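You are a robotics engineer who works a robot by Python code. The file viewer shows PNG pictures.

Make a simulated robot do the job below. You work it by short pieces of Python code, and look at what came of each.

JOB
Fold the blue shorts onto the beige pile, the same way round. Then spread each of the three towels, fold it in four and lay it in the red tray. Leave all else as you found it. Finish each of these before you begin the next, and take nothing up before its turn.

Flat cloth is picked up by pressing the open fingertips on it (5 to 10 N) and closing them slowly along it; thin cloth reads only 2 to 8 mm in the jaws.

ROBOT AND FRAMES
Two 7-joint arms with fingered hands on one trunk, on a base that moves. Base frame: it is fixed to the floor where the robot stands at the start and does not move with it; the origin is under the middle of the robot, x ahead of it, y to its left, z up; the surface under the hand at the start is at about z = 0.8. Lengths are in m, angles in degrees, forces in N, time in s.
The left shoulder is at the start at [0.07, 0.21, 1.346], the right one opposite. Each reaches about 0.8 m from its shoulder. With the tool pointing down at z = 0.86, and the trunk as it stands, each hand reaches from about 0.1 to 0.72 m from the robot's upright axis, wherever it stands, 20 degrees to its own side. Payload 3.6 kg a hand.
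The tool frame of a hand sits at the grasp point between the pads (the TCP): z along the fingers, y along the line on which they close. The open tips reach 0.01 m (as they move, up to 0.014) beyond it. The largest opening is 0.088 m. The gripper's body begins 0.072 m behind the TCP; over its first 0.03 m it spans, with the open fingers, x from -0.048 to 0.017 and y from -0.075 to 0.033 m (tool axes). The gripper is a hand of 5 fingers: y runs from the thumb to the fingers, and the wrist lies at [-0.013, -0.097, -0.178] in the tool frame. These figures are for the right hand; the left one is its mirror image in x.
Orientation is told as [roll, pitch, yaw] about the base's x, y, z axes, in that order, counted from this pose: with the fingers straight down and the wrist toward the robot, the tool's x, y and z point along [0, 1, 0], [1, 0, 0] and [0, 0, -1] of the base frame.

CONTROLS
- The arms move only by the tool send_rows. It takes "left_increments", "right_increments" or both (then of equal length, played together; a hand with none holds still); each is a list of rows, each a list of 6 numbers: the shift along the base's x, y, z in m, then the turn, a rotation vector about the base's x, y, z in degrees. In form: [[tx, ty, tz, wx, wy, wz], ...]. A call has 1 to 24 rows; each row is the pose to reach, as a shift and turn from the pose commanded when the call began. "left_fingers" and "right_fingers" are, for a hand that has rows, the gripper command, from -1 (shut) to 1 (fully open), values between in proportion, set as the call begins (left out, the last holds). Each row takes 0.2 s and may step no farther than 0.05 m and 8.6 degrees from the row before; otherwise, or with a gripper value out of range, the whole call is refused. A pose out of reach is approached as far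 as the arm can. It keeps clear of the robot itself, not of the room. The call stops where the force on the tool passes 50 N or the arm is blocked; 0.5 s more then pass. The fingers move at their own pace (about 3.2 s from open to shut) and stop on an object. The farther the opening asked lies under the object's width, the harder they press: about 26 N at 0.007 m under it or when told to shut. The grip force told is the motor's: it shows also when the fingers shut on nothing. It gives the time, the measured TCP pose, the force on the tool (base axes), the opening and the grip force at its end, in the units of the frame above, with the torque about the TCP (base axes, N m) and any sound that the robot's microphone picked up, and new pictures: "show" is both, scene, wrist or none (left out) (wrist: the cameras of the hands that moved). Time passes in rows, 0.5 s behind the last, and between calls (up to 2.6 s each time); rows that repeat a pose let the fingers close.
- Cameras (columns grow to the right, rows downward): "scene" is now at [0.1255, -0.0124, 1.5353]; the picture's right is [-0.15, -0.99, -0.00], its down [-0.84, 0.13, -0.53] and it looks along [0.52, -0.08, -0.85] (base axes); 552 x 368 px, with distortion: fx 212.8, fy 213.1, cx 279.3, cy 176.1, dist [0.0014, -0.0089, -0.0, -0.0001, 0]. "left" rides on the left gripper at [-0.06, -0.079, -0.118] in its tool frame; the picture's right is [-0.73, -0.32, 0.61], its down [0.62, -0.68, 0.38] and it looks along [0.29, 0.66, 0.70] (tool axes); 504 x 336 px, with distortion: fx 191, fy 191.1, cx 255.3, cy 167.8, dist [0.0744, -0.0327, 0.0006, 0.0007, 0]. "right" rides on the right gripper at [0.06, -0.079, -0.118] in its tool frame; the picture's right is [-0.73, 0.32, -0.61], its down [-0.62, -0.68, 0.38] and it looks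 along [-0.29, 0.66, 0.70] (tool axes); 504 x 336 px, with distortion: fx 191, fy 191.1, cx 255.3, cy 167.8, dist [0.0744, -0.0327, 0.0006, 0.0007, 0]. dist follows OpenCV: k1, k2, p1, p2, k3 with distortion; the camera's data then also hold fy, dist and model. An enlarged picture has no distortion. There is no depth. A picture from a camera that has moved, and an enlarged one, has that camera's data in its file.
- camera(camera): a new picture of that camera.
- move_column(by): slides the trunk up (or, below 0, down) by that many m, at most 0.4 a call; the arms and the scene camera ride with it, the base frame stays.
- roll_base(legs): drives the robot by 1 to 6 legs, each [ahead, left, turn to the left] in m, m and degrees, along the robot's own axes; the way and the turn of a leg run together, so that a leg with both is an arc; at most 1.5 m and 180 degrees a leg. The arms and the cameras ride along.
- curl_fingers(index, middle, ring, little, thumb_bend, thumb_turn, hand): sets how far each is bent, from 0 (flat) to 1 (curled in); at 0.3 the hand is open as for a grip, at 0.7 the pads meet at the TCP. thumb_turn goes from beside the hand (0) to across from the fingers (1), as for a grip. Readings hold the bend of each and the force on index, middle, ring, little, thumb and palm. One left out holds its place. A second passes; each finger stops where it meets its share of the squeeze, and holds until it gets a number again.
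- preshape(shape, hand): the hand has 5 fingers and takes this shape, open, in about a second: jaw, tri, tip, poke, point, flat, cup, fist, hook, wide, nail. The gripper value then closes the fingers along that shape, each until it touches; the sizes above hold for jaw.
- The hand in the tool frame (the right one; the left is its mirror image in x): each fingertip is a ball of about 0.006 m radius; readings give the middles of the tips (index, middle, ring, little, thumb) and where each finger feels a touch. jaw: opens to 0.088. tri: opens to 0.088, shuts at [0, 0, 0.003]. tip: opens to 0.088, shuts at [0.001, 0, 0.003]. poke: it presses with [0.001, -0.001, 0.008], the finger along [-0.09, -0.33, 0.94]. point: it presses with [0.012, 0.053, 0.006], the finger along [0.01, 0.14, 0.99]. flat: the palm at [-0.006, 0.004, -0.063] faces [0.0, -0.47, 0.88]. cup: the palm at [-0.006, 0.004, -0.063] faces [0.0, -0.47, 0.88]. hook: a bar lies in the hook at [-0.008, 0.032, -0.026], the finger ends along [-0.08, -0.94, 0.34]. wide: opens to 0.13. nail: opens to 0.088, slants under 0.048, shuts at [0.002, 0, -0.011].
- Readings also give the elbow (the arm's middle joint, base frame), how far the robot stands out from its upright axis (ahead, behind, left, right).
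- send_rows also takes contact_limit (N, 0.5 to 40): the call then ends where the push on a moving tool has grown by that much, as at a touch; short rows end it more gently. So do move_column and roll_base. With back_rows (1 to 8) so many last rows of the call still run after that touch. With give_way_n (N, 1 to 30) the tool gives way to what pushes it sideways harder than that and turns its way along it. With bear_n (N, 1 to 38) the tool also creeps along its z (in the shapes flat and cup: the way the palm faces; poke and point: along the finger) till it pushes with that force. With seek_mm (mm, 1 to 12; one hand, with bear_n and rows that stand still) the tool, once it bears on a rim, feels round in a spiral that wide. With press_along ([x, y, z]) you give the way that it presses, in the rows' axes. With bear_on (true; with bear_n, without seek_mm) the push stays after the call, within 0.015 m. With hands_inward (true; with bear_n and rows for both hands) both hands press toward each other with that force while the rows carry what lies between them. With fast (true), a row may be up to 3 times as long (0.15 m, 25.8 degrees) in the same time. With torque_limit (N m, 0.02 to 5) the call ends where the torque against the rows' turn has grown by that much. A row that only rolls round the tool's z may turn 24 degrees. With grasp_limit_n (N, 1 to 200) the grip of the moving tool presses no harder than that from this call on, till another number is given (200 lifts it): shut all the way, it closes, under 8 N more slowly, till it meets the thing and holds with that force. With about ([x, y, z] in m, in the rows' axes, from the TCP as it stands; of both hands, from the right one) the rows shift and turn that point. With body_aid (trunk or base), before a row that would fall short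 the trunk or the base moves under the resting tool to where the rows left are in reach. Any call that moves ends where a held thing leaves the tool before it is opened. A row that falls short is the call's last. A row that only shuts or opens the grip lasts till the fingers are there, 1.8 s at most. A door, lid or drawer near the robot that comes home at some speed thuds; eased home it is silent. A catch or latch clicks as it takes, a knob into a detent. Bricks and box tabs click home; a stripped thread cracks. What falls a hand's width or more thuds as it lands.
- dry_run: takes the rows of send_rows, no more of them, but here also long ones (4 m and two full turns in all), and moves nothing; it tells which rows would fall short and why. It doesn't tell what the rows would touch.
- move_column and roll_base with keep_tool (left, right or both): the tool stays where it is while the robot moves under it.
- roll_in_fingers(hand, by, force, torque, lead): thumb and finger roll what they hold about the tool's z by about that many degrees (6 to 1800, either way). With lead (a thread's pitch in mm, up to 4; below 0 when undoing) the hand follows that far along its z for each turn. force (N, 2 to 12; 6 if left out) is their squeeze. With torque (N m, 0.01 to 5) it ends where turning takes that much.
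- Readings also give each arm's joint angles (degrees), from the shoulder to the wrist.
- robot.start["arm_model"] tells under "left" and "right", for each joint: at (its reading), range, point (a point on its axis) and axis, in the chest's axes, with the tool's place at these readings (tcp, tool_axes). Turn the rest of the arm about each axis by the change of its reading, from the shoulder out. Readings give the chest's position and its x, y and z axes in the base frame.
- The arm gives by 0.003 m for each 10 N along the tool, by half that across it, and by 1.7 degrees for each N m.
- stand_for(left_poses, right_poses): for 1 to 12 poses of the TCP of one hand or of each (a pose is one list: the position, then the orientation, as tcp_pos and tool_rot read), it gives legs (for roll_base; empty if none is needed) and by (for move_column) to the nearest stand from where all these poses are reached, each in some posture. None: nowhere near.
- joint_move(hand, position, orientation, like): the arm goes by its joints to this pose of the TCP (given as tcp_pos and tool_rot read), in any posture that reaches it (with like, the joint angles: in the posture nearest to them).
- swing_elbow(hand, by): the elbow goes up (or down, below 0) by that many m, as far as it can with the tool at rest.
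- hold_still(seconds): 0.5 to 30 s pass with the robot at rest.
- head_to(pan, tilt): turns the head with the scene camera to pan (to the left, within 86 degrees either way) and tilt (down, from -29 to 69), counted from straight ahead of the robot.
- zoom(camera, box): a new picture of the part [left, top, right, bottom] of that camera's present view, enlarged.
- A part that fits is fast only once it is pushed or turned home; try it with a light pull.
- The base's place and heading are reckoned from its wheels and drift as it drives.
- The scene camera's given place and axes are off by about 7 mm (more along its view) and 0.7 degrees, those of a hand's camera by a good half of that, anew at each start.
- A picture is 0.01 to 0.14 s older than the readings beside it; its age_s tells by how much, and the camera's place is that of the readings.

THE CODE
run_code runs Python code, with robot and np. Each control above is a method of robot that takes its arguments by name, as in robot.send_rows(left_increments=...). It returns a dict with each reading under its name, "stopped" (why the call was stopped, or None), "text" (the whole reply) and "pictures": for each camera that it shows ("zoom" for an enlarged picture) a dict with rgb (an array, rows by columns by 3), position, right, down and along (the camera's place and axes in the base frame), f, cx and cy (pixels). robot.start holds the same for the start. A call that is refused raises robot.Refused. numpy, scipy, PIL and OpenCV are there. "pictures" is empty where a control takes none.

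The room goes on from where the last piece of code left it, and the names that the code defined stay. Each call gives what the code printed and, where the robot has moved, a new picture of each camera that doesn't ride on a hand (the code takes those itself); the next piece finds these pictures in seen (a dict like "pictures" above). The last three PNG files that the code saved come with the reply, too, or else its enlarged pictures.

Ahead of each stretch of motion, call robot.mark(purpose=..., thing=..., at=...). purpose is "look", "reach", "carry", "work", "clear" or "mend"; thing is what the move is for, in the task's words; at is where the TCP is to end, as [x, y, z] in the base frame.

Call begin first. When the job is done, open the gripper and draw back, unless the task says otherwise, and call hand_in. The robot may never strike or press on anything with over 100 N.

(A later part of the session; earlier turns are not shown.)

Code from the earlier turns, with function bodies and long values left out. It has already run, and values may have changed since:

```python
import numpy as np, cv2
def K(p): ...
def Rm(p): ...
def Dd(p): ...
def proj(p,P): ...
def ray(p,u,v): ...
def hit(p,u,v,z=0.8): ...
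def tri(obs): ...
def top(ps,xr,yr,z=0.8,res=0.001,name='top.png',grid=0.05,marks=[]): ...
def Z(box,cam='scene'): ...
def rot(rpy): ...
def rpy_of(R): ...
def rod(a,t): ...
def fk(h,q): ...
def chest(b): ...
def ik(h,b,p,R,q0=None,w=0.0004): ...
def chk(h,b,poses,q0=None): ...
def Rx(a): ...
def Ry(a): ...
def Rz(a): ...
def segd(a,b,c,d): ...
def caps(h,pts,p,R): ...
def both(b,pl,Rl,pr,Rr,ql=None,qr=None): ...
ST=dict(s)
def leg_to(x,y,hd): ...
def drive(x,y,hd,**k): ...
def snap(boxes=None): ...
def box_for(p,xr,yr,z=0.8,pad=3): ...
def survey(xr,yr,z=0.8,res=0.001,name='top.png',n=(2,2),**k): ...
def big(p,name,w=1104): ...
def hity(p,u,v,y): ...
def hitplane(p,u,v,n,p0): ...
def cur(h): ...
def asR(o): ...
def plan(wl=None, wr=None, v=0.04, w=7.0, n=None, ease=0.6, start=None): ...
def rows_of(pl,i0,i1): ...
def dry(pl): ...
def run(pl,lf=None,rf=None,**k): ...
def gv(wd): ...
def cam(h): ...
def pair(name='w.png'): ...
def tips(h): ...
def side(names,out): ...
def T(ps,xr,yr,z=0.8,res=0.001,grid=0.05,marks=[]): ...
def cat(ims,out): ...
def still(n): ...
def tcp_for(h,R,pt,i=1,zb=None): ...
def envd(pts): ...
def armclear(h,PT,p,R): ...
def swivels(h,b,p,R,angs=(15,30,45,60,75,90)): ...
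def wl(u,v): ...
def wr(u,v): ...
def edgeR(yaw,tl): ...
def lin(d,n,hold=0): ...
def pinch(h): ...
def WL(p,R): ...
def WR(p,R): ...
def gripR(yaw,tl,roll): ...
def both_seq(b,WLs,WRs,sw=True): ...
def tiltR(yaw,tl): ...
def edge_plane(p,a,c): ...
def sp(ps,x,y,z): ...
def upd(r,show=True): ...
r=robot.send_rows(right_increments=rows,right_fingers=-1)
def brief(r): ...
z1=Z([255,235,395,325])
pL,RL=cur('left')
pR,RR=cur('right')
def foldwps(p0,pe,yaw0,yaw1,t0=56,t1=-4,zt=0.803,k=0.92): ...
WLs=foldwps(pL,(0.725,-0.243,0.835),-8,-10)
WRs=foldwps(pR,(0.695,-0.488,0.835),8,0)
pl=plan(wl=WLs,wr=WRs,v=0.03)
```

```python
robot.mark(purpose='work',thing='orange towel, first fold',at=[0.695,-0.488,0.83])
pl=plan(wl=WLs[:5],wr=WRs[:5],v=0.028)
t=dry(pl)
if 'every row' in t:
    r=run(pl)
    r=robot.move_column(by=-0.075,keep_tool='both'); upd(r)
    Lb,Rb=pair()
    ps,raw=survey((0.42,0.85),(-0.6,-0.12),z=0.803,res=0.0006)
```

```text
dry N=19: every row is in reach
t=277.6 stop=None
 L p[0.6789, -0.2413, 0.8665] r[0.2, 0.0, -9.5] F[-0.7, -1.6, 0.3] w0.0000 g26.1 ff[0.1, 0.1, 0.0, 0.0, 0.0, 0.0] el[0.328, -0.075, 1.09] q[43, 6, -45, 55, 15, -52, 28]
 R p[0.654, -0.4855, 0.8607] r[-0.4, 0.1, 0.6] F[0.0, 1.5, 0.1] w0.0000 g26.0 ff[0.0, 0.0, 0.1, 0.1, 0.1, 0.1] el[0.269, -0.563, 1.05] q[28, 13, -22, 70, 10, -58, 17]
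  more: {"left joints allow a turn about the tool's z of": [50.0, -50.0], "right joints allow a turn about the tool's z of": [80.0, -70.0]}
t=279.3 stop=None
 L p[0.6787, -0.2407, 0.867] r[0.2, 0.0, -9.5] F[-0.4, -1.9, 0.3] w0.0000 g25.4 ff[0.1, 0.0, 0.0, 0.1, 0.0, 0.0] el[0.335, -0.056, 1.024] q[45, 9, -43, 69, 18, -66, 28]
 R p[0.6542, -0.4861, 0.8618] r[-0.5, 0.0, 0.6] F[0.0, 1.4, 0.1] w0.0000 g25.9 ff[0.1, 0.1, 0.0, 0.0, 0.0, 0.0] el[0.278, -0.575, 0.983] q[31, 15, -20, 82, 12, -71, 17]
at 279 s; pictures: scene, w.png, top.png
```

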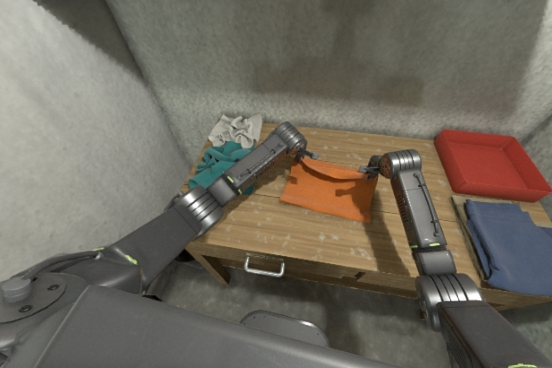

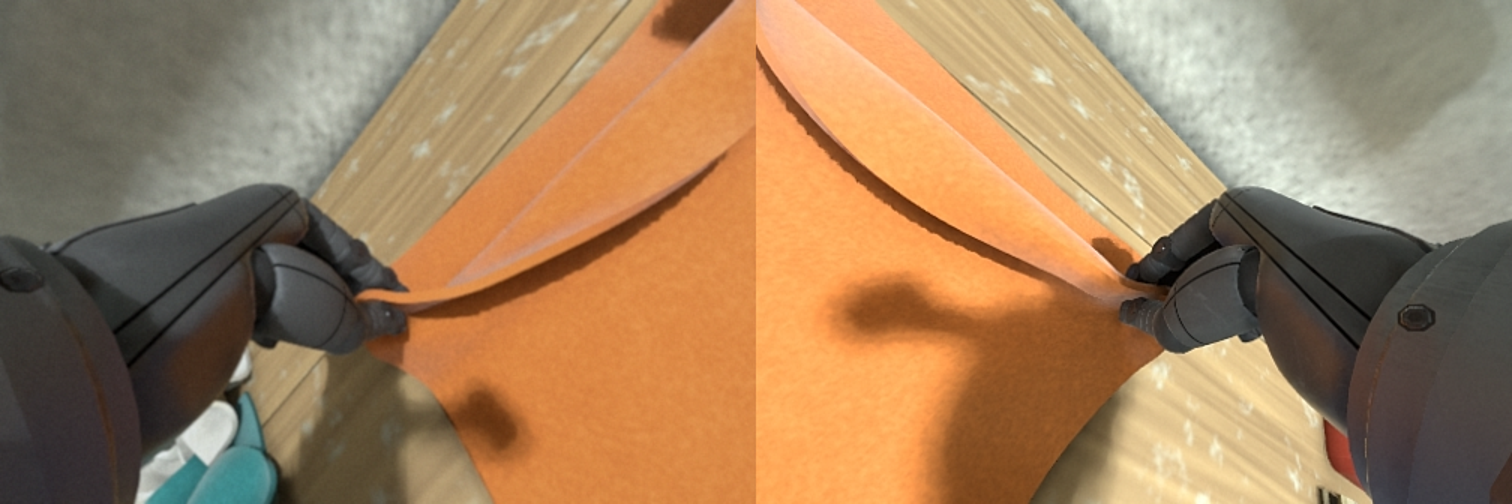

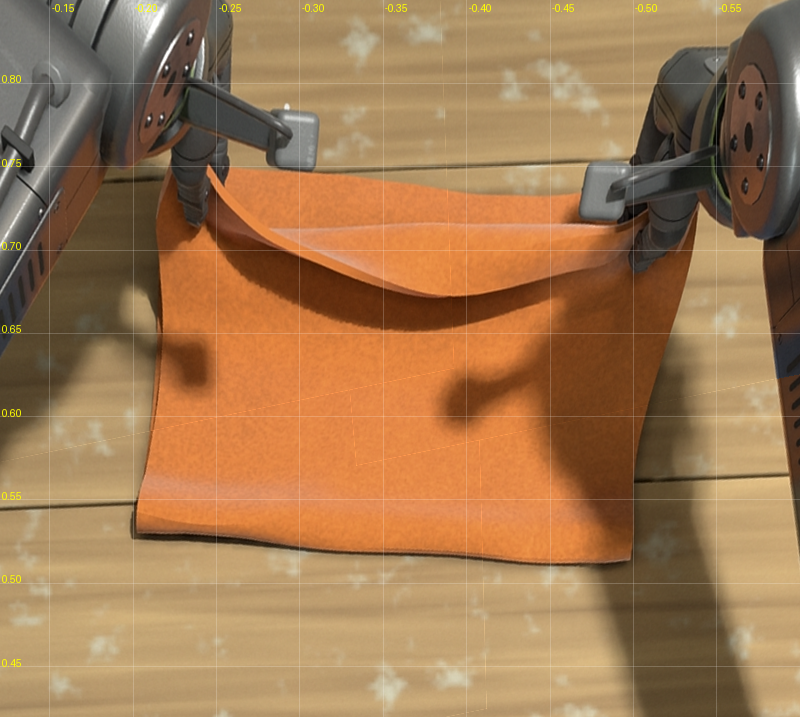

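```python
for tl in (-15,-25,-35):
    for roll in (0,10):
        pl=plan(wl=[((0.682,-0.235,0.868),Rx(-roll)@edgeR(-10,tl))],wr=[((0.657,-0.492,0.864),Rx(roll)@edgeR(0,tl))],v=0.02)
        print(tl,roll,end=' '); dry(pl)
print(Rx(10)@edgeR(0,0))
```

```text
-15 0 dry N=3: every row is in reach
-15 10 dry N=4: every row is in reach
-25 0 dry N=5: every row is in reach
-25 10 dry N=5: every row is in reach
-35 0 dry N=6: left hand would fall short: row 5, 6 (row 5: the arm is stretched; short by 0.003 m and 6.0 degrees; no clear posture reaches the last pose from here; it does with the base 0.1 m ahead and 0.0 to the left; it does with the tool turned by [-5.0, -30.0, 0.0] degrees about the base axes; with body_aid the robot looks for a place from which the rows are in reach)
-35 10 dry N=6: left hand would fall short: row 5, 6 (row 5: the arm is stretched; short by 0.002 m and 5.0 degrees; no clear posture reaches the last pose from here; it does with the base 0.1 m ahead and 0.0 to the left; it does with the tool turned by [-5.0, -29.0, 5.0] degrees about the base axes; with body_aid the robot looks for a place from which the rows are in reach)
[[ 0.      1.      0.    ]
 [ 0.9848  0.      0.1736]
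 [ 0.1736  0.     -0.9848]]
at 279 s; pictures: scene
```

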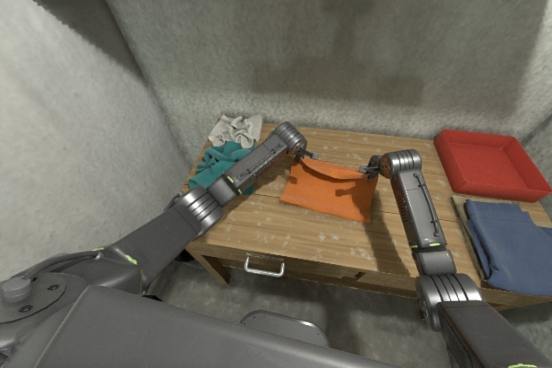

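```python
pl=plan(wl=[((0.682,-0.236,0.868),Rx(-8)@edgeR(-10,-25))],wr=[((0.657,-0.491,0.864),Rx(8)@edgeR(0,-25))],v=0.02)
r=run(pl)
Lb,Rb=pair()
ps,raw=survey((0.42,0.85),(-0.6,-0.12),z=0.803,res=0.0006)
```

```text
t=280.9 stop=None
 L p[0.6835, -0.238, 0.8679] r[-9.0, 23.7, -13.9] F[-1.1, -4.8, -0.8] w0.0000 g25.8 ff[0.0, 0.0, 0.0, 0.0, 0.1, 0.0] el[0.393, -0.123, 1.125] q[67, -4, -42, 21, 43, -69, 7]
 R p[0.6567, -0.4894, 0.8637] r[9.4, 25.0, 4.2] F[-0.1, 4.3, -1.6] w0.0000 g26.0 ff[0.0, 0.1, 0.1, 0.1, 0.0, 0.1] el[0.352, -0.579, 1.063] q[52, 17, -33, 52, 41, -81, 13]
  more: {"left joints allow a turn about the tool's z of": [0.0, -20.0], "right joints allow a turn about the tool's z of": [50.0, -30.0]}
at 281 s; pictures: scene, w.png, top.png
```

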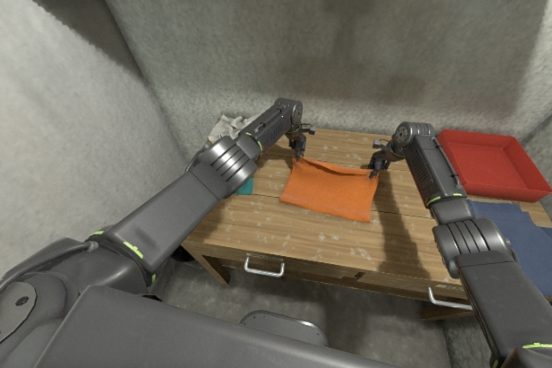

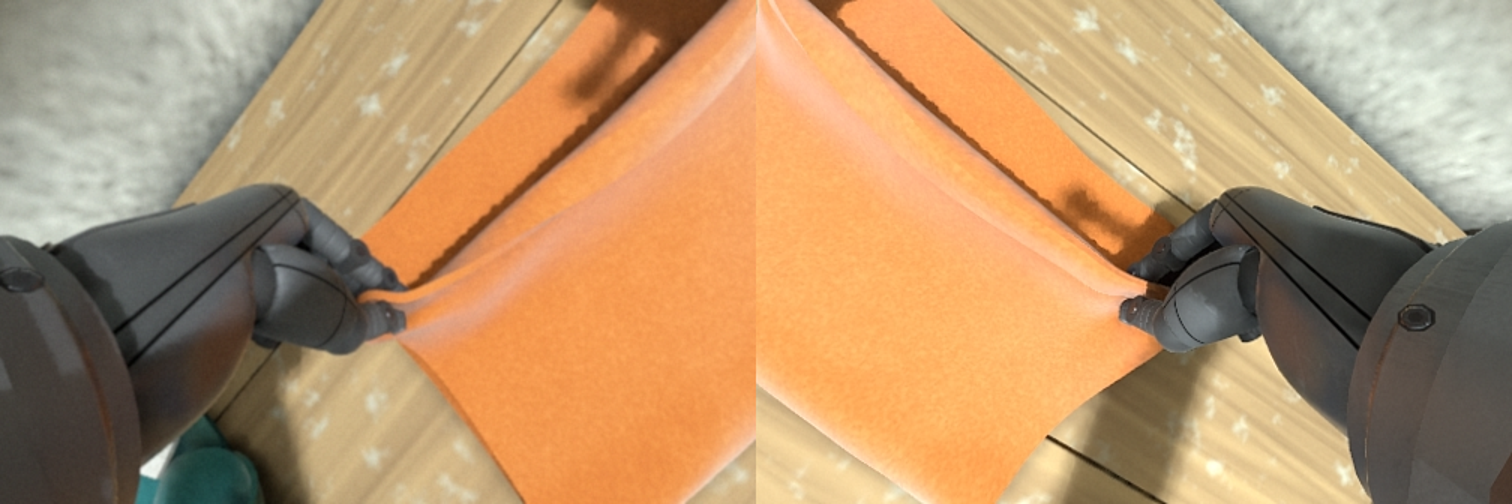

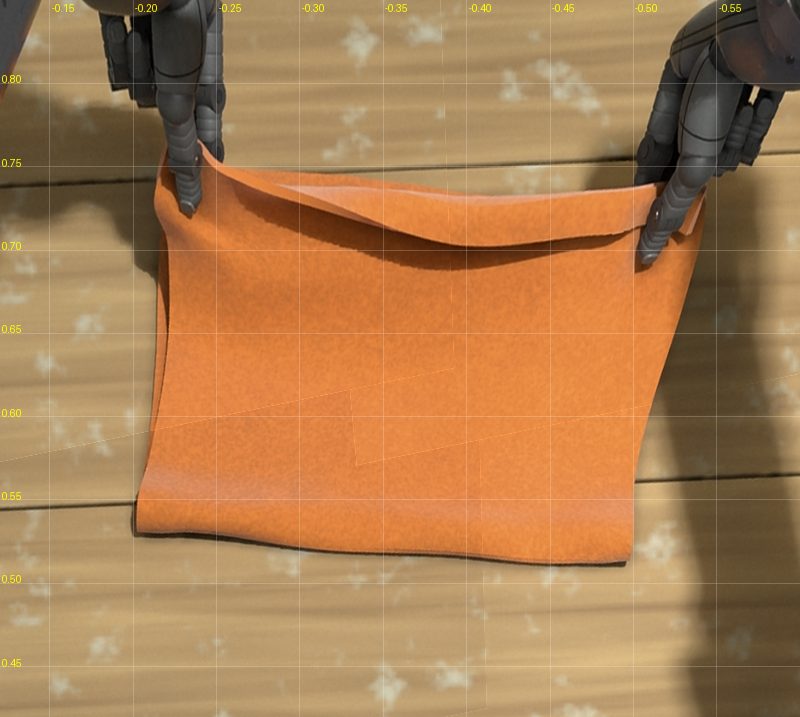

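```python
a=Z([345,145,405,185]); big(a,'z.png',1104)
b_=Z([150,120,300,240],'right'); big(b_,'zr.png',1000)
c_=Z([280,135,340,175]); big(c_,'z2.png',1104)
```

```text
at 281 s; pictures: z.png, zr.png, z2.png
```

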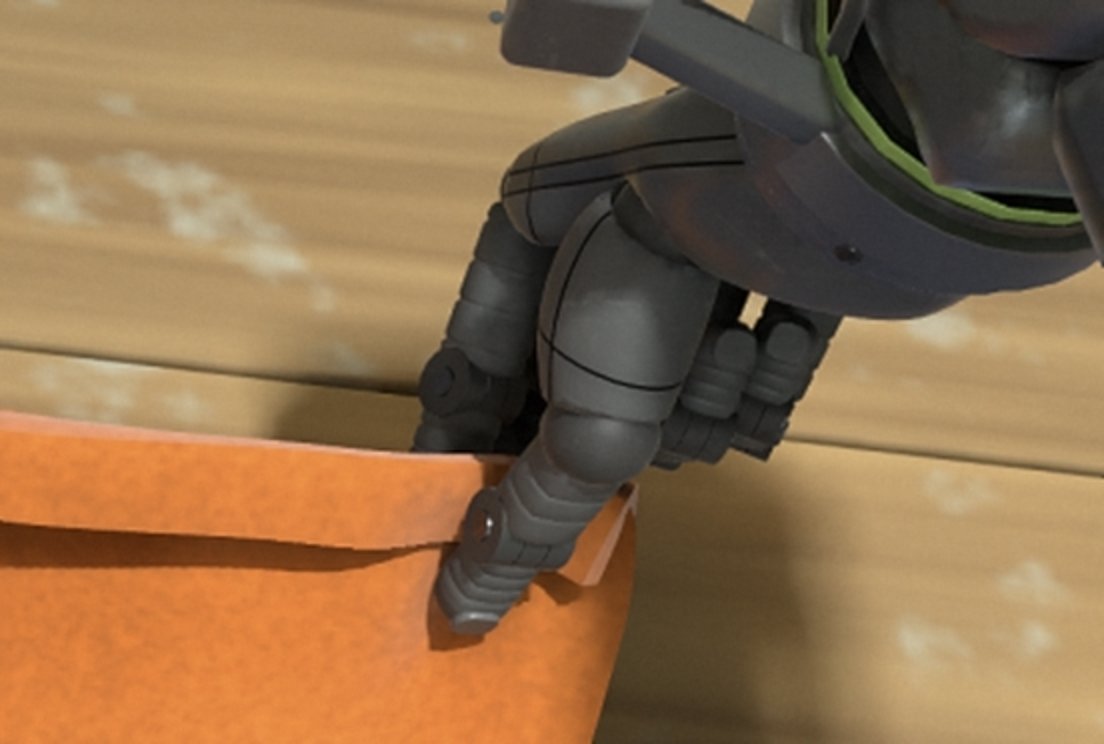

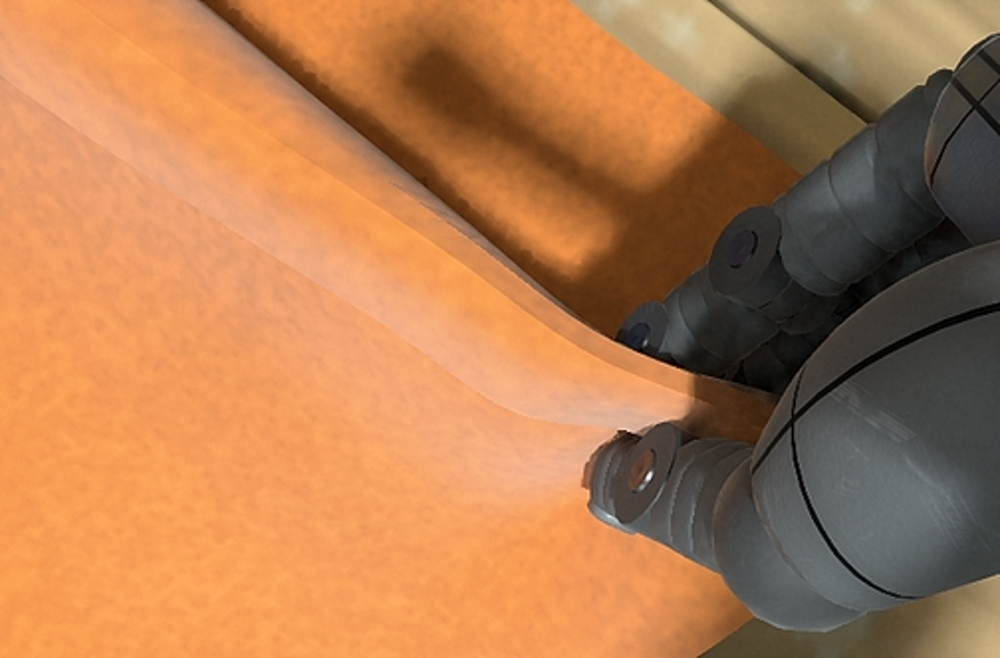

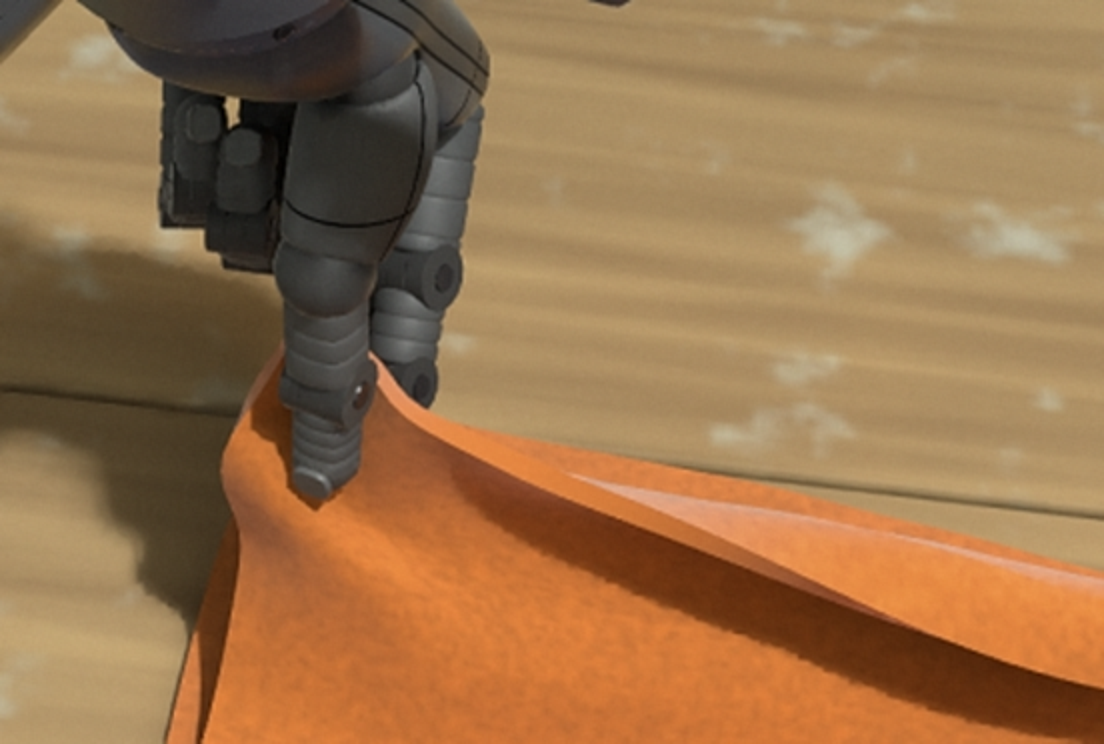

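```python
pl=plan(wl=[((0.728,-0.243,0.829),edgeR(-10,-5))],wr=[((0.690,-0.488,0.829),Rx(3)@edgeR(-2,-20))],v=0.018)
t=dry(pl)
if 'every row' in t:
    r=run(pl)
    Lb,Rb=pair()
    ps,raw=survey((0.42,0.85),(-0.6,-0.12),z=0.81,res=0.0006)
```

```text
dry N=4: every row is in reach
t=282.1 stop=None
 L p[0.728, -0.2423, 0.8286] r[-0.1, 5.1, -9.7] F[-1.2, -3.2, 0.2] w0.0000 g26.5 ff[0.0, 0.0, 0.1, 0.1, 0.0, 0.1] el[0.381, -0.122, 1.097] q[62, -2, -56, 25, 38, -47, 19]
 R p[0.6911, -0.4889, 0.8288] r[3.2, 20.3, -0.9] F[0.0, 2.6, -0.7] w0.0000 g26.0 ff[0.1, 0.1, 0.0, 0.0, 0.0, 0.0] el[0.371, -0.547, 1.083] q[58, 11, -40, 34, 38, -67, 14]
  more: {"left joints allow a turn about the tool's z of": [10.0, -20.0], "right joints allow a turn about the tool's z of": [30.0, -20.0]}
at 282 s; pictures: scene, w.png, top.png
```

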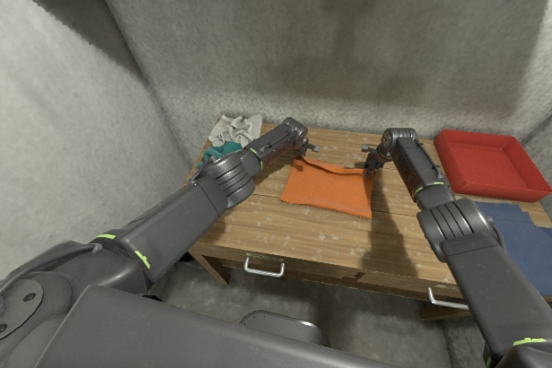

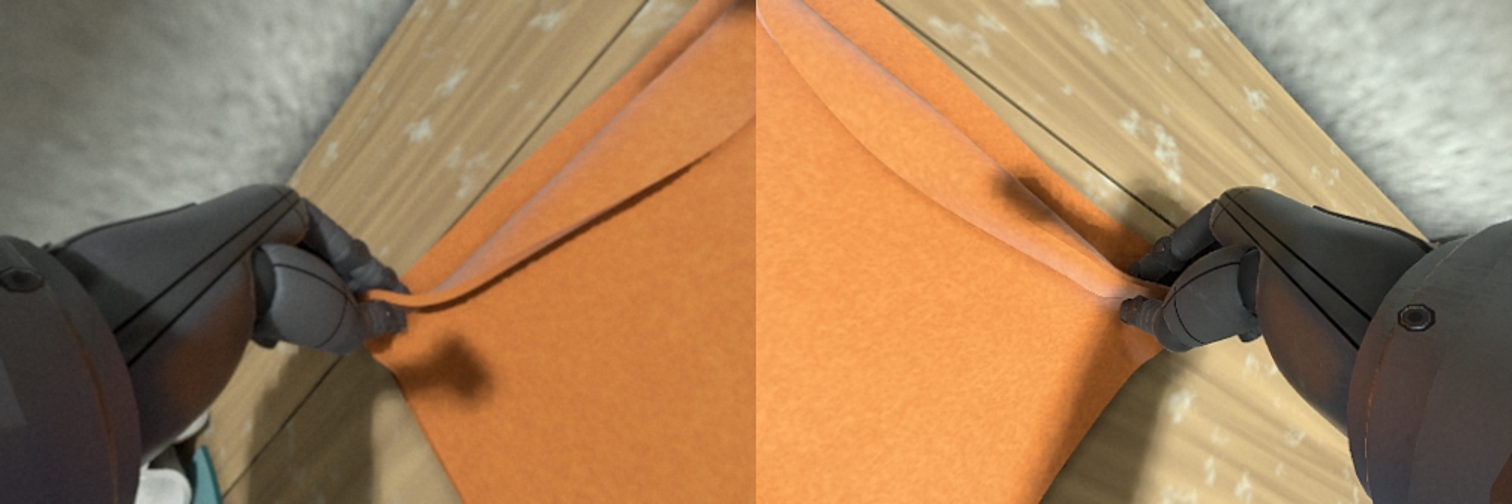

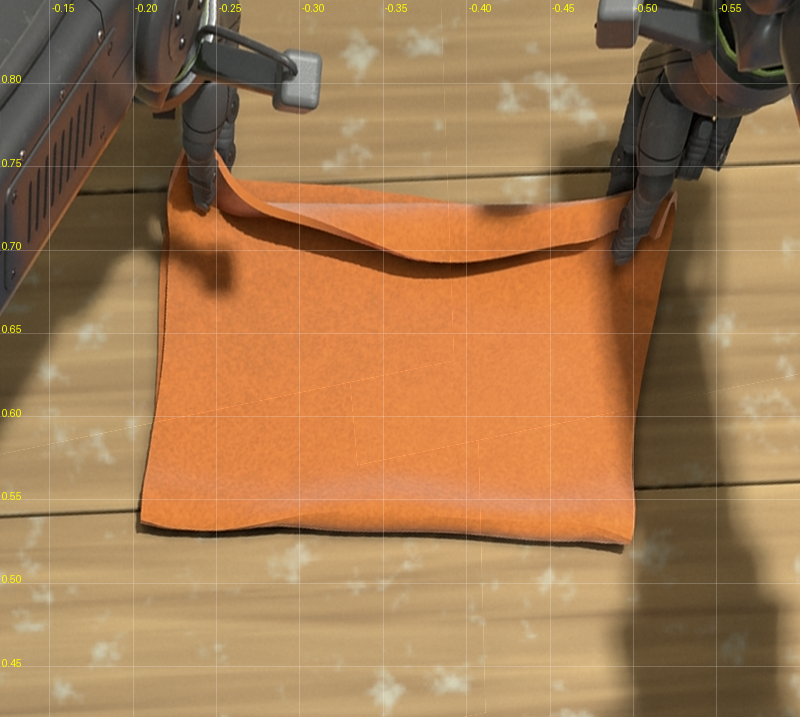

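```python
robot.mark(purpose='clear',thing='orange towel, let go of the first fold',at=[0.75,-0.488,0.828])
p0,R0=cur('right')
# the thumb goes back by half the opening: the hand goes forward as it opens
pl=plan(wr=[((0.703,-0.488,0.828),Rx(2)@edgeR(-2,-15)),((0.752,-0.489,0.825),edgeR(-2,0))],n=10,ease=0.3)
t=dry(pl)
if 'every row' in t:
    r=run(pl,rf=gv(0.03))
    Lb,Rb=pair()
    ps,raw=survey((0.42,0.85),(-0.6,-0.12),z=0.81,res=0.0006)
```

```text
dry N=10: every row is in reach
t=285.3 stop=None
 L p[0.7282, -0.2416, 0.8279] r[0.1, 4.8, -9.7] F[-0.8, -0.3, 0.3] w0.0000 g26.0 ff[0.0, 0.0, 0.0, 0.0, 0.0, 0.0] el[0.381, -0.121, 1.096] q[62, -2, -56, 26, 37, -47, 19]
 R p[0.751, -0.4886, 0.8258] r[-0.2, -0.5, -1.9] F[-0.3, 0.1, -0.1] w0.0312 g0.0 ff[0.1, 0.0, 0.1, 0.1, 0.1, 0.1] el[0.367, -0.54, 1.073] q[56, 10, -42, 33, 27, -45, 20]
  more: {"right joints allow a turn about the tool's z of": [30.0, -10.0]}
at 285 s; pictures: scene, w.png, top.png
```

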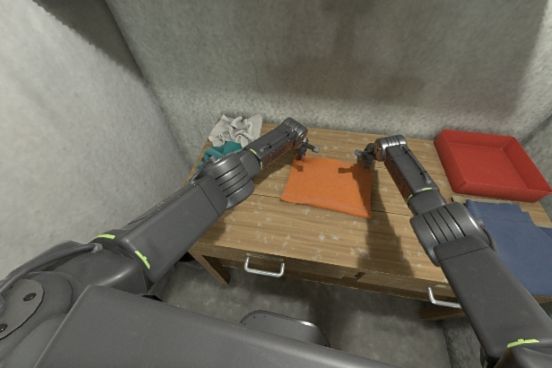

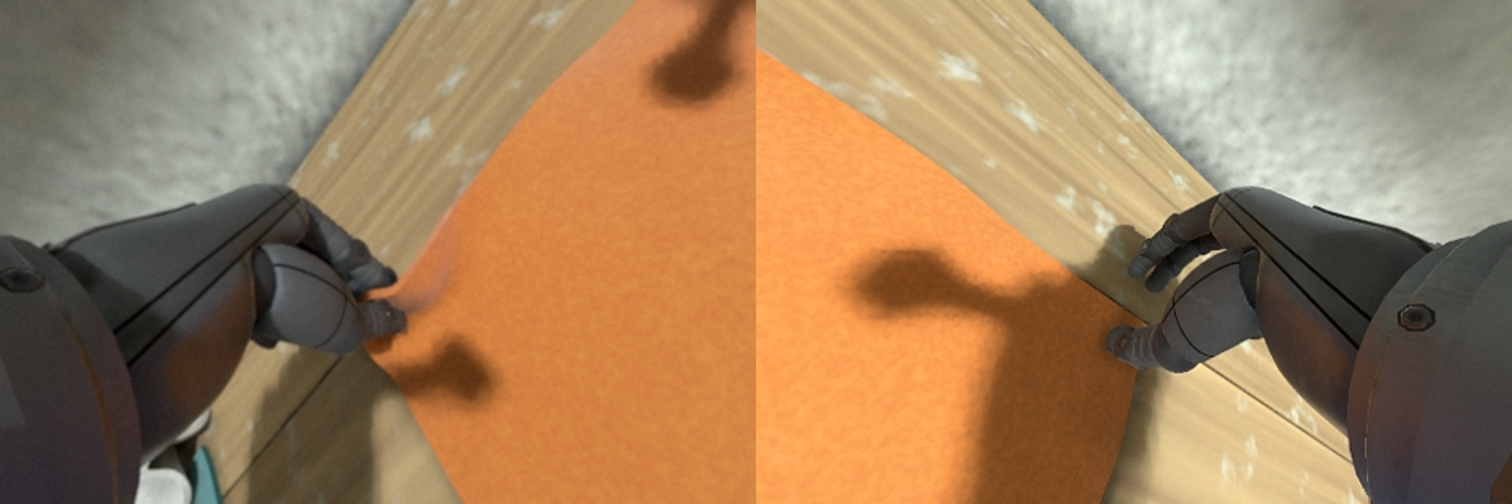

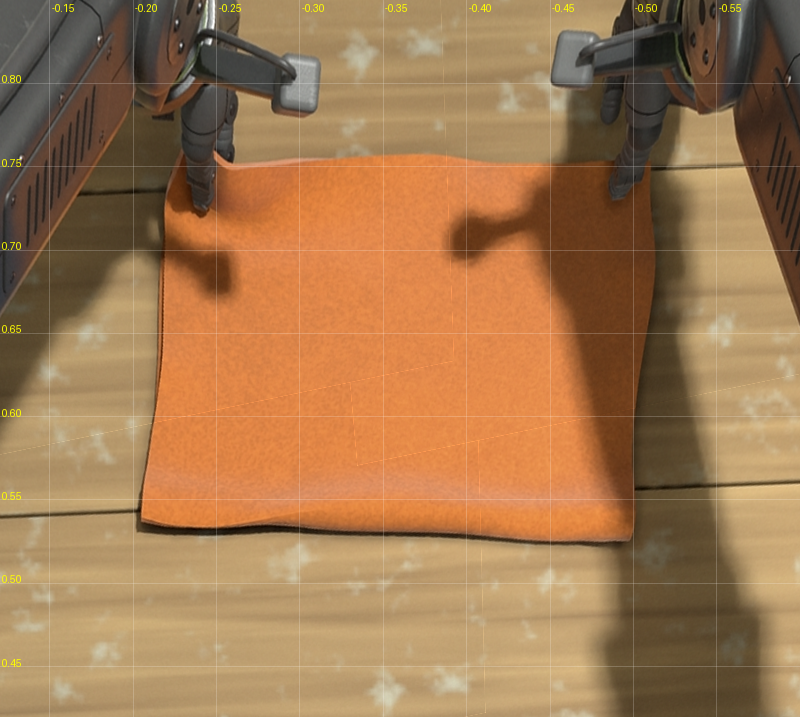

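```python
pl=plan(wl=[((0.737,-0.243,0.829),edgeR(-10,-1)),((0.756,-0.244,0.828),edgeR(-10,10))],wr=[((0.745,-0.492,0.845),edgeR(-2,4)),((0.72,-0.50,0.875),edgeR(0,12))],n=6,ease=0.3)
t=dry(pl)
def hubpath(H0,yaw0,dth,a,b,straight,n1=13,n2=5):
    H=np.array(H0,float); out=[]
    M=200; th=np.linspace(0,np.radians(dth),M+1); P=[H.copy()]
    for i in range(M):
        y=np.radians(yaw0)-(th[i]+th[i+1])/2
        ex=np.array([np.cos(y),np.sin(y),0]); ey=np.array([-np.sin(y),np.cos(y),0])
        H=H+(-a*ey-b*ex)*(th[1]-th[0]); P.append(H.copy())
    for k_ in range(0,M+1,25): out.append((P[k_],edgeR(yaw0-dth*k_/M,0)))
    out.append((H-ey*straight,edgeR(yaw0-dth,0)))
    return out
HP=hubpath((0.64,-0.462,0.805),-3.3,84,0.02,0.16,0.095)
for p,R in HP: print(np.round(p,3))
both_seq((0.034,-0.295,0,1.225),HP,[(np.array([0.33,-0.62,0.9]),edgeR(8,50))]*len(HP),sw=False)
```

```text
dry N=6: every row is in reach
[ 0.64  -0.462  0.805]
[ 0.611 -0.461  0.805]
[ 0.582 -0.455  0.805]
[ 0.554 -0.444  0.805]
[ 0.53  -0.428  0.805]
[ 0.508 -0.408  0.805]
[ 0.491 -0.384  0.805]
[ 0.478 -0.357  0.805]
[ 0.47  -0.329  0.805]
[ 0.375 -0.333  0.805]
L 0.014 2.9 [ 60 -21 -89  28  29 -48  68] [ 0.35 -0.22  1.09] | R 0.000 0.0 [-63  26  19 126  11  21  19] [-0.12 -0.65  1.08] clear 0.194
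L 0.000 0.0 [ 60 -18 -91  36  32 -49  61] [ 0.35 -0.21  1.08] | R 0.000 0.0 [-63  26  19 126  11  21  19] [-0.12 -0.65  1.08] clear 0.168
L 0.000 0.0 [ 60  -8 -93  54  32 -50  58] [ 0.36 -0.16  1.07] | R 0.000 0.0 [-63  26  19 126  11  21  19] [-0.12 -0.65  1.08] clear 0.155
L 0.000 0.0 [ 60  -1 -95  66  35 -48  52] [ 0.37 -0.12  1.07] | R 0.000 0.0 [-63  26  19 126  11  21  19] [-0.12 -0.65  1.08] clear 0.157
L 0.000 0.0 [ 62   5 -98  75  39 -44  44] [ 0.38 -0.09  1.08] | R 0.000 0.0 [-63  26  19 126  11  21  19] [-0.12 -0.65  1.08] clear 0.174
L 0.000 0.0 [  64   10 -101   81   45  -38   34] [ 0.38 -0.06  1.09] | R 0.000 0.0 [-63  26  19 126  11  21  19] [-0.12 -0.65  1.08] clear 0.202
L 0.000 0.0 [  68   15 -106   86   55  -32   21] [ 0.38 -0.04  1.1 ] | R 0.000 0.0 [-63  26  19 126  11  21  19] [-0.12 -0.65  1.08] clear 0.220
L 0.000 0.0 [  70   19 -110   88   70  -28    1] [ 0.38 -0.01  1.12] | R 0.000 0.0 [-63  26  19 126  11  21  19] [-0.12 -0.65  1.08] clear 0.237
L 0.000 0.0 [  69   24 -106   89   86  -31  -27] [0.37 0.01 1.11] | R 0.000 0.0 [-63  26  19 126  11  21  19] [-0.12 -0.65  1.08] clear 0.258
L 0.000 0.0 [  58   30 -101  108   56  -38   -2] [0.34 0.04 1.07] | R 0.000 0.0 [-63  26  19 126  11  21  19] [-0.12 -0.65  1.08] clear 0.223
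at 285 s; pictures: scene
```

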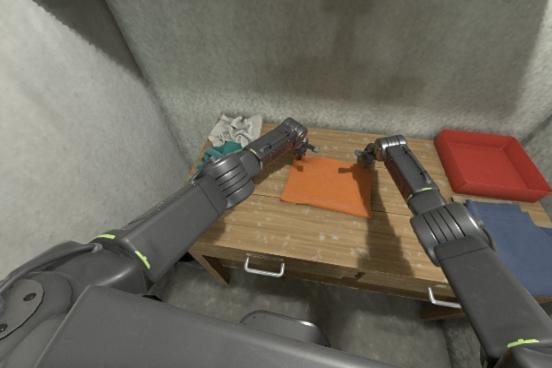

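```python
r=run(pl,lf=gv(0.03))
robot.mark(purpose='reach',thing='orange towel, right edge (to turn it)',at=[0.64,-0.462,0.81])
pl=plan(wl=[((0.745,-0.25,0.86),edgeR(-10,12)),((0.66,-0.31,0.89),edgeR(-8,4))],wr=[((0.60,-0.53,0.92),edgeR(4,25)),((0.36,-0.55,0.93),edgeR(8,45))],v=0.045)
t=dry(pl)
if 'every row' in t:
    r=run(pl,lf=1,rf=gv(0.066))
    r=drive(0.036,-0.342,-0.3)
    r=robot.preshape(shape='wide',hand='left'); upd(r)
    print(ST['left_fingertips'], ST['robot x, y, heading'])
    ps,raw=survey((0.3,0.85),(-0.6,-0.05),z=0.81,res=0.0007)
```

```text
t=287.7 stop=None
 L p[0.754, -0.2438, 0.8293] r[0.0, -9.9, -10.2] F[-0.1, 0.1, 0.0] w0.0312 g0.1 ff[0.0, 0.0, 0.0, 0.1, 0.1, 0.0] el[0.37, -0.098, 1.072] q[57, 2, -58, 34, 25, -34, 31]
 R p[0.72, -0.5009, 0.8737] r[0.2, -11.8, -0.2] F[-0.5, 0.2, 0.6] w0.0312 g0.0 ff[0.0, 0.0, 0.0, 0.0, 0.0, 0.0] el[0.312, -0.619, 1.033] q[43, 25, -42, 71, 19, -50, 34]
  more: {"left joints allow a turn about the tool's z of": [10.0, -30.0], "right joints allow a turn about the tool's z of": [80.0, -70.0]}
dry N=10: every row is in reach
t=290.8 stop=None
 L p[0.6597, -0.3094, 0.8899] r[0.0, -4.2, -8.1] F[-0.2, 0.0, -0.1] w0.0868 g0.1 ff[0.1, 0.0, 0.0, 0.1, 0.0, 0.0] el[0.357, -0.062, 1.052] q[53, 9, -62, 73, 19, -67, 49]
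 R p[0.3593, -0.5502, 0.9306] r[-0.1, -44.9, 7.7] F[-0.5, 1.3, 0.8] w0.0656 g0.1 ff[0.1, 0.0, 0.0, 0.1, 0.0, 0.0] el[-0.116, -0.632, 1.049] q[-57, 24, 11, 140, -48, -4, 70]
  more: {"left joints allow a turn about the tool's z of": [80.0, -70.0], "right joints allow a turn about the tool's z of": [30.0, -150.0]}
t=292.4 stop=None
 L p[0.6619, -0.3563, 0.8902] r[-0.1, -4.2, -8.1] F[0.3, -0.2, 0.3] w0.0868 g0.0 ff[0.0, 0.0, 0.0, 0.1, 0.1, 0.1] el[0.359, -0.109, 1.052] q[53, 9, -62, 73, 19, -67, 49]
 R p[0.3616, -0.5971, 0.931] r[-0.1, -45.0, 7.8] F[-0.4, 1.5, 0.5] w0.0656 g0.0 ff[0.0, 0.0, 0.1, 0.1, 0.0, 0.0] el[-0.113, -0.68, 1.0489] q[-57, 24, 11, 140, -48, -4, 70]
 base [0.0327, -0.342, -0.4] [0.69, 0.27, 0.31, 0.41] [0.0369, -0.3417, 1.2261]
t=293.3 stop=None
 L p[0.6619, -0.3572, 0.8901] r[0.0, -4.2, -8.1] F[0.3, -0.4, 0.4] w0.1284 g0.0 ff[0.0, 0.0, 0.0, 0.1, 0.1, 0.1] el[0.359, -0.11, 1.052] q[53, 9, -62, 73, 19, -67, 49]
 R p[0.3617, -0.5979, 0.9307] r[-0.1, -45.0, 7.8] F[-0.7, 1.5, 0.8] w0.0656 g0.0 ff[0.0, 0.0, 0.0, 0.1, 0.2, 0.0] el[-0.113, -0.68, 1.0489] q[-57, 24, 11, 140, -48, -4, 70]
[[-0.0044, 0.0703, -0.0112], [0.0092, 0.0706, -0.0092], [0.0231, 0.0666, -0.0111], [0.0388, 0.0592, -0.0247], [0.0007, -0.0709, -0.0128]] [0.0327, -0.342, -0.4]
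at 293 s; pictures: scene, top.png
```

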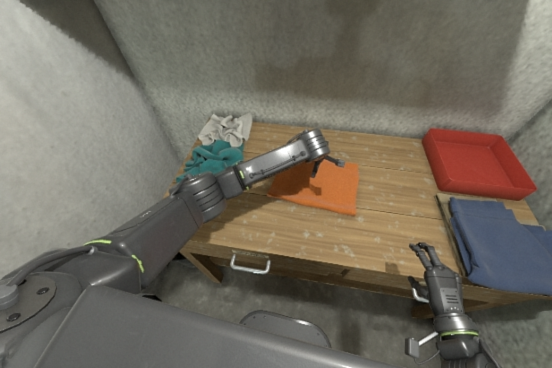

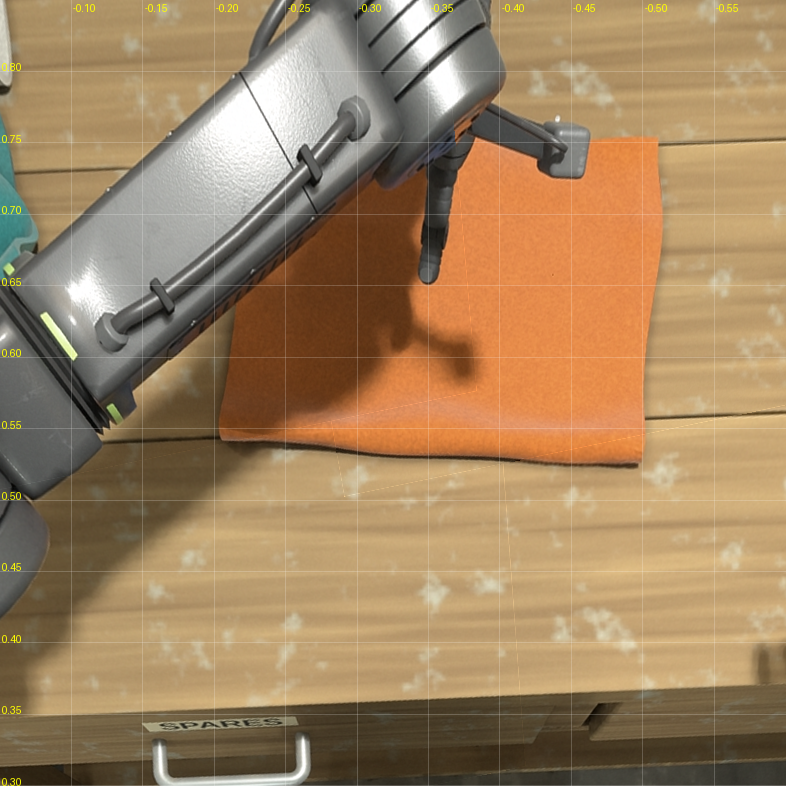

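```python
def hubpath(H0,yaw0,dth,a,b,straight,tl=1.2):
    H=np.array(H0,float); out=[]
    M=200; th=np.linspace(0,np.radians(dth),M+1); P=[H.copy()]
    for i in range(M):
        y=np.radians(yaw0)-(th[i]+th[i+1])/2
        ex=np.array([np.cos(y),np.sin(y),0]); ey=np.array([-np.sin(y),np.cos(y),0])
        H=H+(-a*ey-b*ex)*(th[1]-th[0]); P.append(H.copy())
    for k_ in range(0,M+1,25): out.append((P[k_],edgeR(yaw0-dth*k_/M,tl)))
    out.append((H-ey*straight,edgeR(yaw0-dth,tl)))
    return out
H0=(0.635,-0.463,0.81)
pl=plan(wl=[((0.642,-0.445,0.85),edgeR(-4,2)),(H0,edgeR(-3.3,1.2))],v=0.035)
t=dry(pl)
if 'every row' in t:
    r=run(pl)
    HP=hubpath(H0,-3.3,84,0.02,0.16,0.0)
    pl=plan(wl=HP[1:-1],v=0.025,w=6)
    t=dry(pl)
    print(type(pl), pl.keys() if isinstance(pl,dict) else len(pl))
```

```text
dry N=5: every row is in reach
t=294.9 stop=None
 L p[0.6351, -0.4626, 0.81] r[0.0, -1.2, -3.2] F[-0.1, -0.2, 0.0] w0.1296 g0.0 ff[0.0, 0.0, 0.0, 0.0, 0.0, 0.0] el[0.356, -0.227, 1.073] q[58, -12, -83, 41, 22, -56, 68]
 R p[0.3616, -0.598, 0.9308] r[-0.1, -44.9, 7.7] F[-0.1, 0.9, 0.9] w0.0656 g0.0 ff[0.0, 0.0, 0.0, 0.0, 0.0, 0.0] el[-0.1131, -0.681, 1.049] q[-57, 24, 11, 140, -48, -4, 70]
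  more: {"left joints allow a turn about the tool's z of": [40.0, -10.0]}
dry N=17: every row is in reach
<class 'dict'> dict_keys(['left'])
at 295 s; pictures: scene
```

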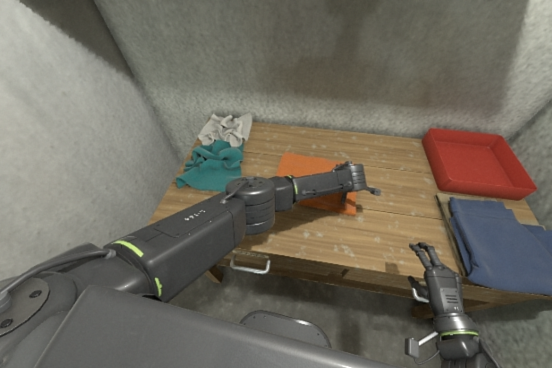

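```python
robot.mark(purpose='work',thing='orange towel, turn it a quarter turn',at=[0.465,-0.33,0.805])
rw=rows_of(pl,0,17); print(rw.keys() if isinstance(rw,dict) else type(rw))
rows=still(4)+[list(x) for x in rw['left_increments']]
r=robot.send_rows(left_increments=rows,bear_n=5); upd(r)
Lb,Rb=pair()
ps,raw=survey((0.3,0.85),(-0.6,-0.05),z=0.81,res=0.0007)
```

```text
dict_keys(['left_increments'])
t=299.7 stop=None
 L p[0.4646, -0.3303, 0.8001] r[0.1, -1.1, -87.3] F[-0.1, -2.4, 5.9] w0.1300 g0.0 ff[0.0, 0.1, 0.0, 0.0, 0.0, 0.1] el[0.361, 0.003, 1.116] q[68, 31, -108, 93, 89, -28, -33]
 R p[0.3613, -0.5979, 0.9308] r[-0.1, -45.0, 7.8] F[0.0, 1.0, 1.0] w0.0656 g0.1 ff[0.0, 0.0, 0.0, 0.1, 0.0, 0.0] el[-0.1131, -0.681, 1.049] q[-57, 24, 11, 140, -47, -4, 70]
  more: {"left joints allow a turn about the tool's z of": [140.0, 0.0]}
at 300 s; pictures: scene, w.png, top.png
```

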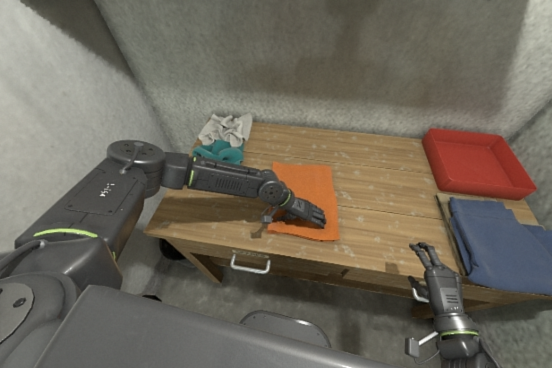

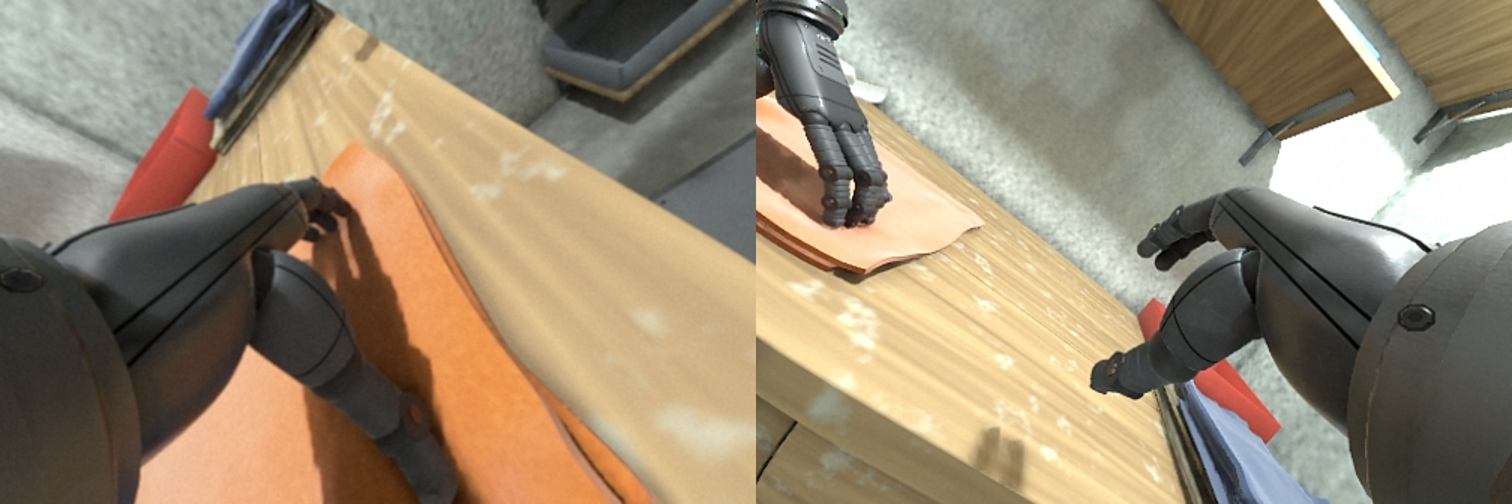

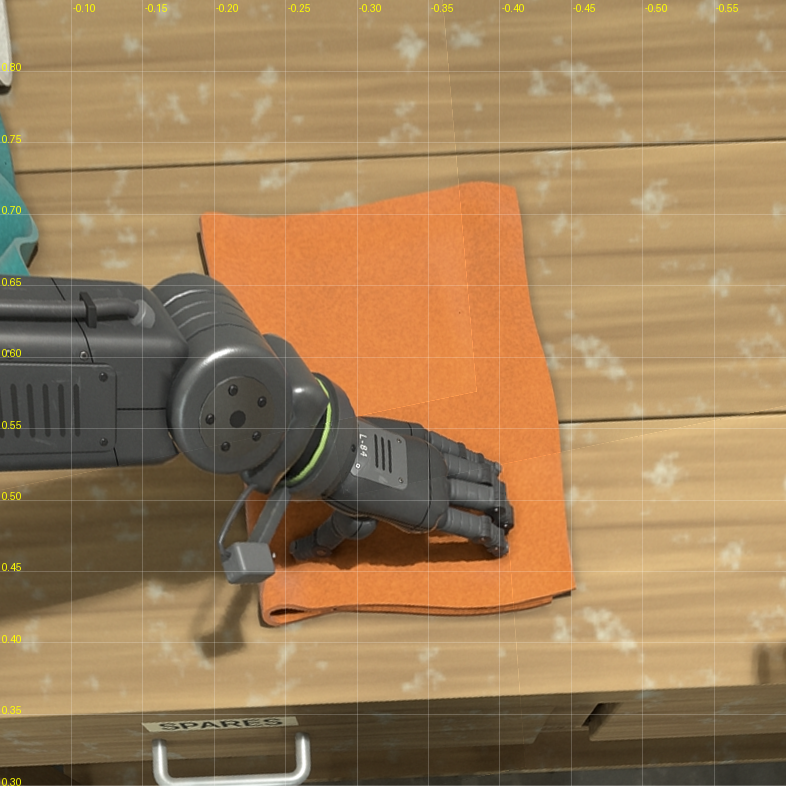

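```python
robot.mark(purpose='work',thing='orange towel, draw its edge over the table edge',at=[0.369,-0.335,0.80])
p0,R0=cur('left')
pl=plan(wl=[((0.369,-0.335,p0[2]),edgeR(-89.8,1.2))],v=0.02)
t=dry(pl)
if 'every row' in t:
    r=run(pl,bear_n=5)
    Lb,Rb=pair()
    ps,raw=survey((0.27,0.7),(-0.55,-0.1),z=0.808,res=0.0006)
```

```text
dry N=6: every row is in reach
t=301.5 stop=None
 L p[0.3692, -0.3336, 0.7998] r[-0.4, -1.3, -90.0] F[1.6, -0.5, 4.0] w0.1296 g0.0 ff[0.1, 0.1, 0.1, 0.0, 0.0, 0.0] el[0.338, 0.028, 1.101] q[64, 37, -109, 111, 61, -30, -8]
 R p[0.3616, -0.5974, 0.9309] r[-0.1, -44.9, 7.8] F[-0.7, 0.9, 0.9] w0.0656 g0.0 ff[0.0, 0.1, 0.1, 0.0, 0.0, 0.0] el[-0.1131, -0.681, 1.049] q[-57, 24, 11, 140, -47, -4, 70]
  more: {"left joints allow a turn about the tool's z of": [200.0, -110.0]}
at 302 s; pictures: scene, w.png, top.png
```

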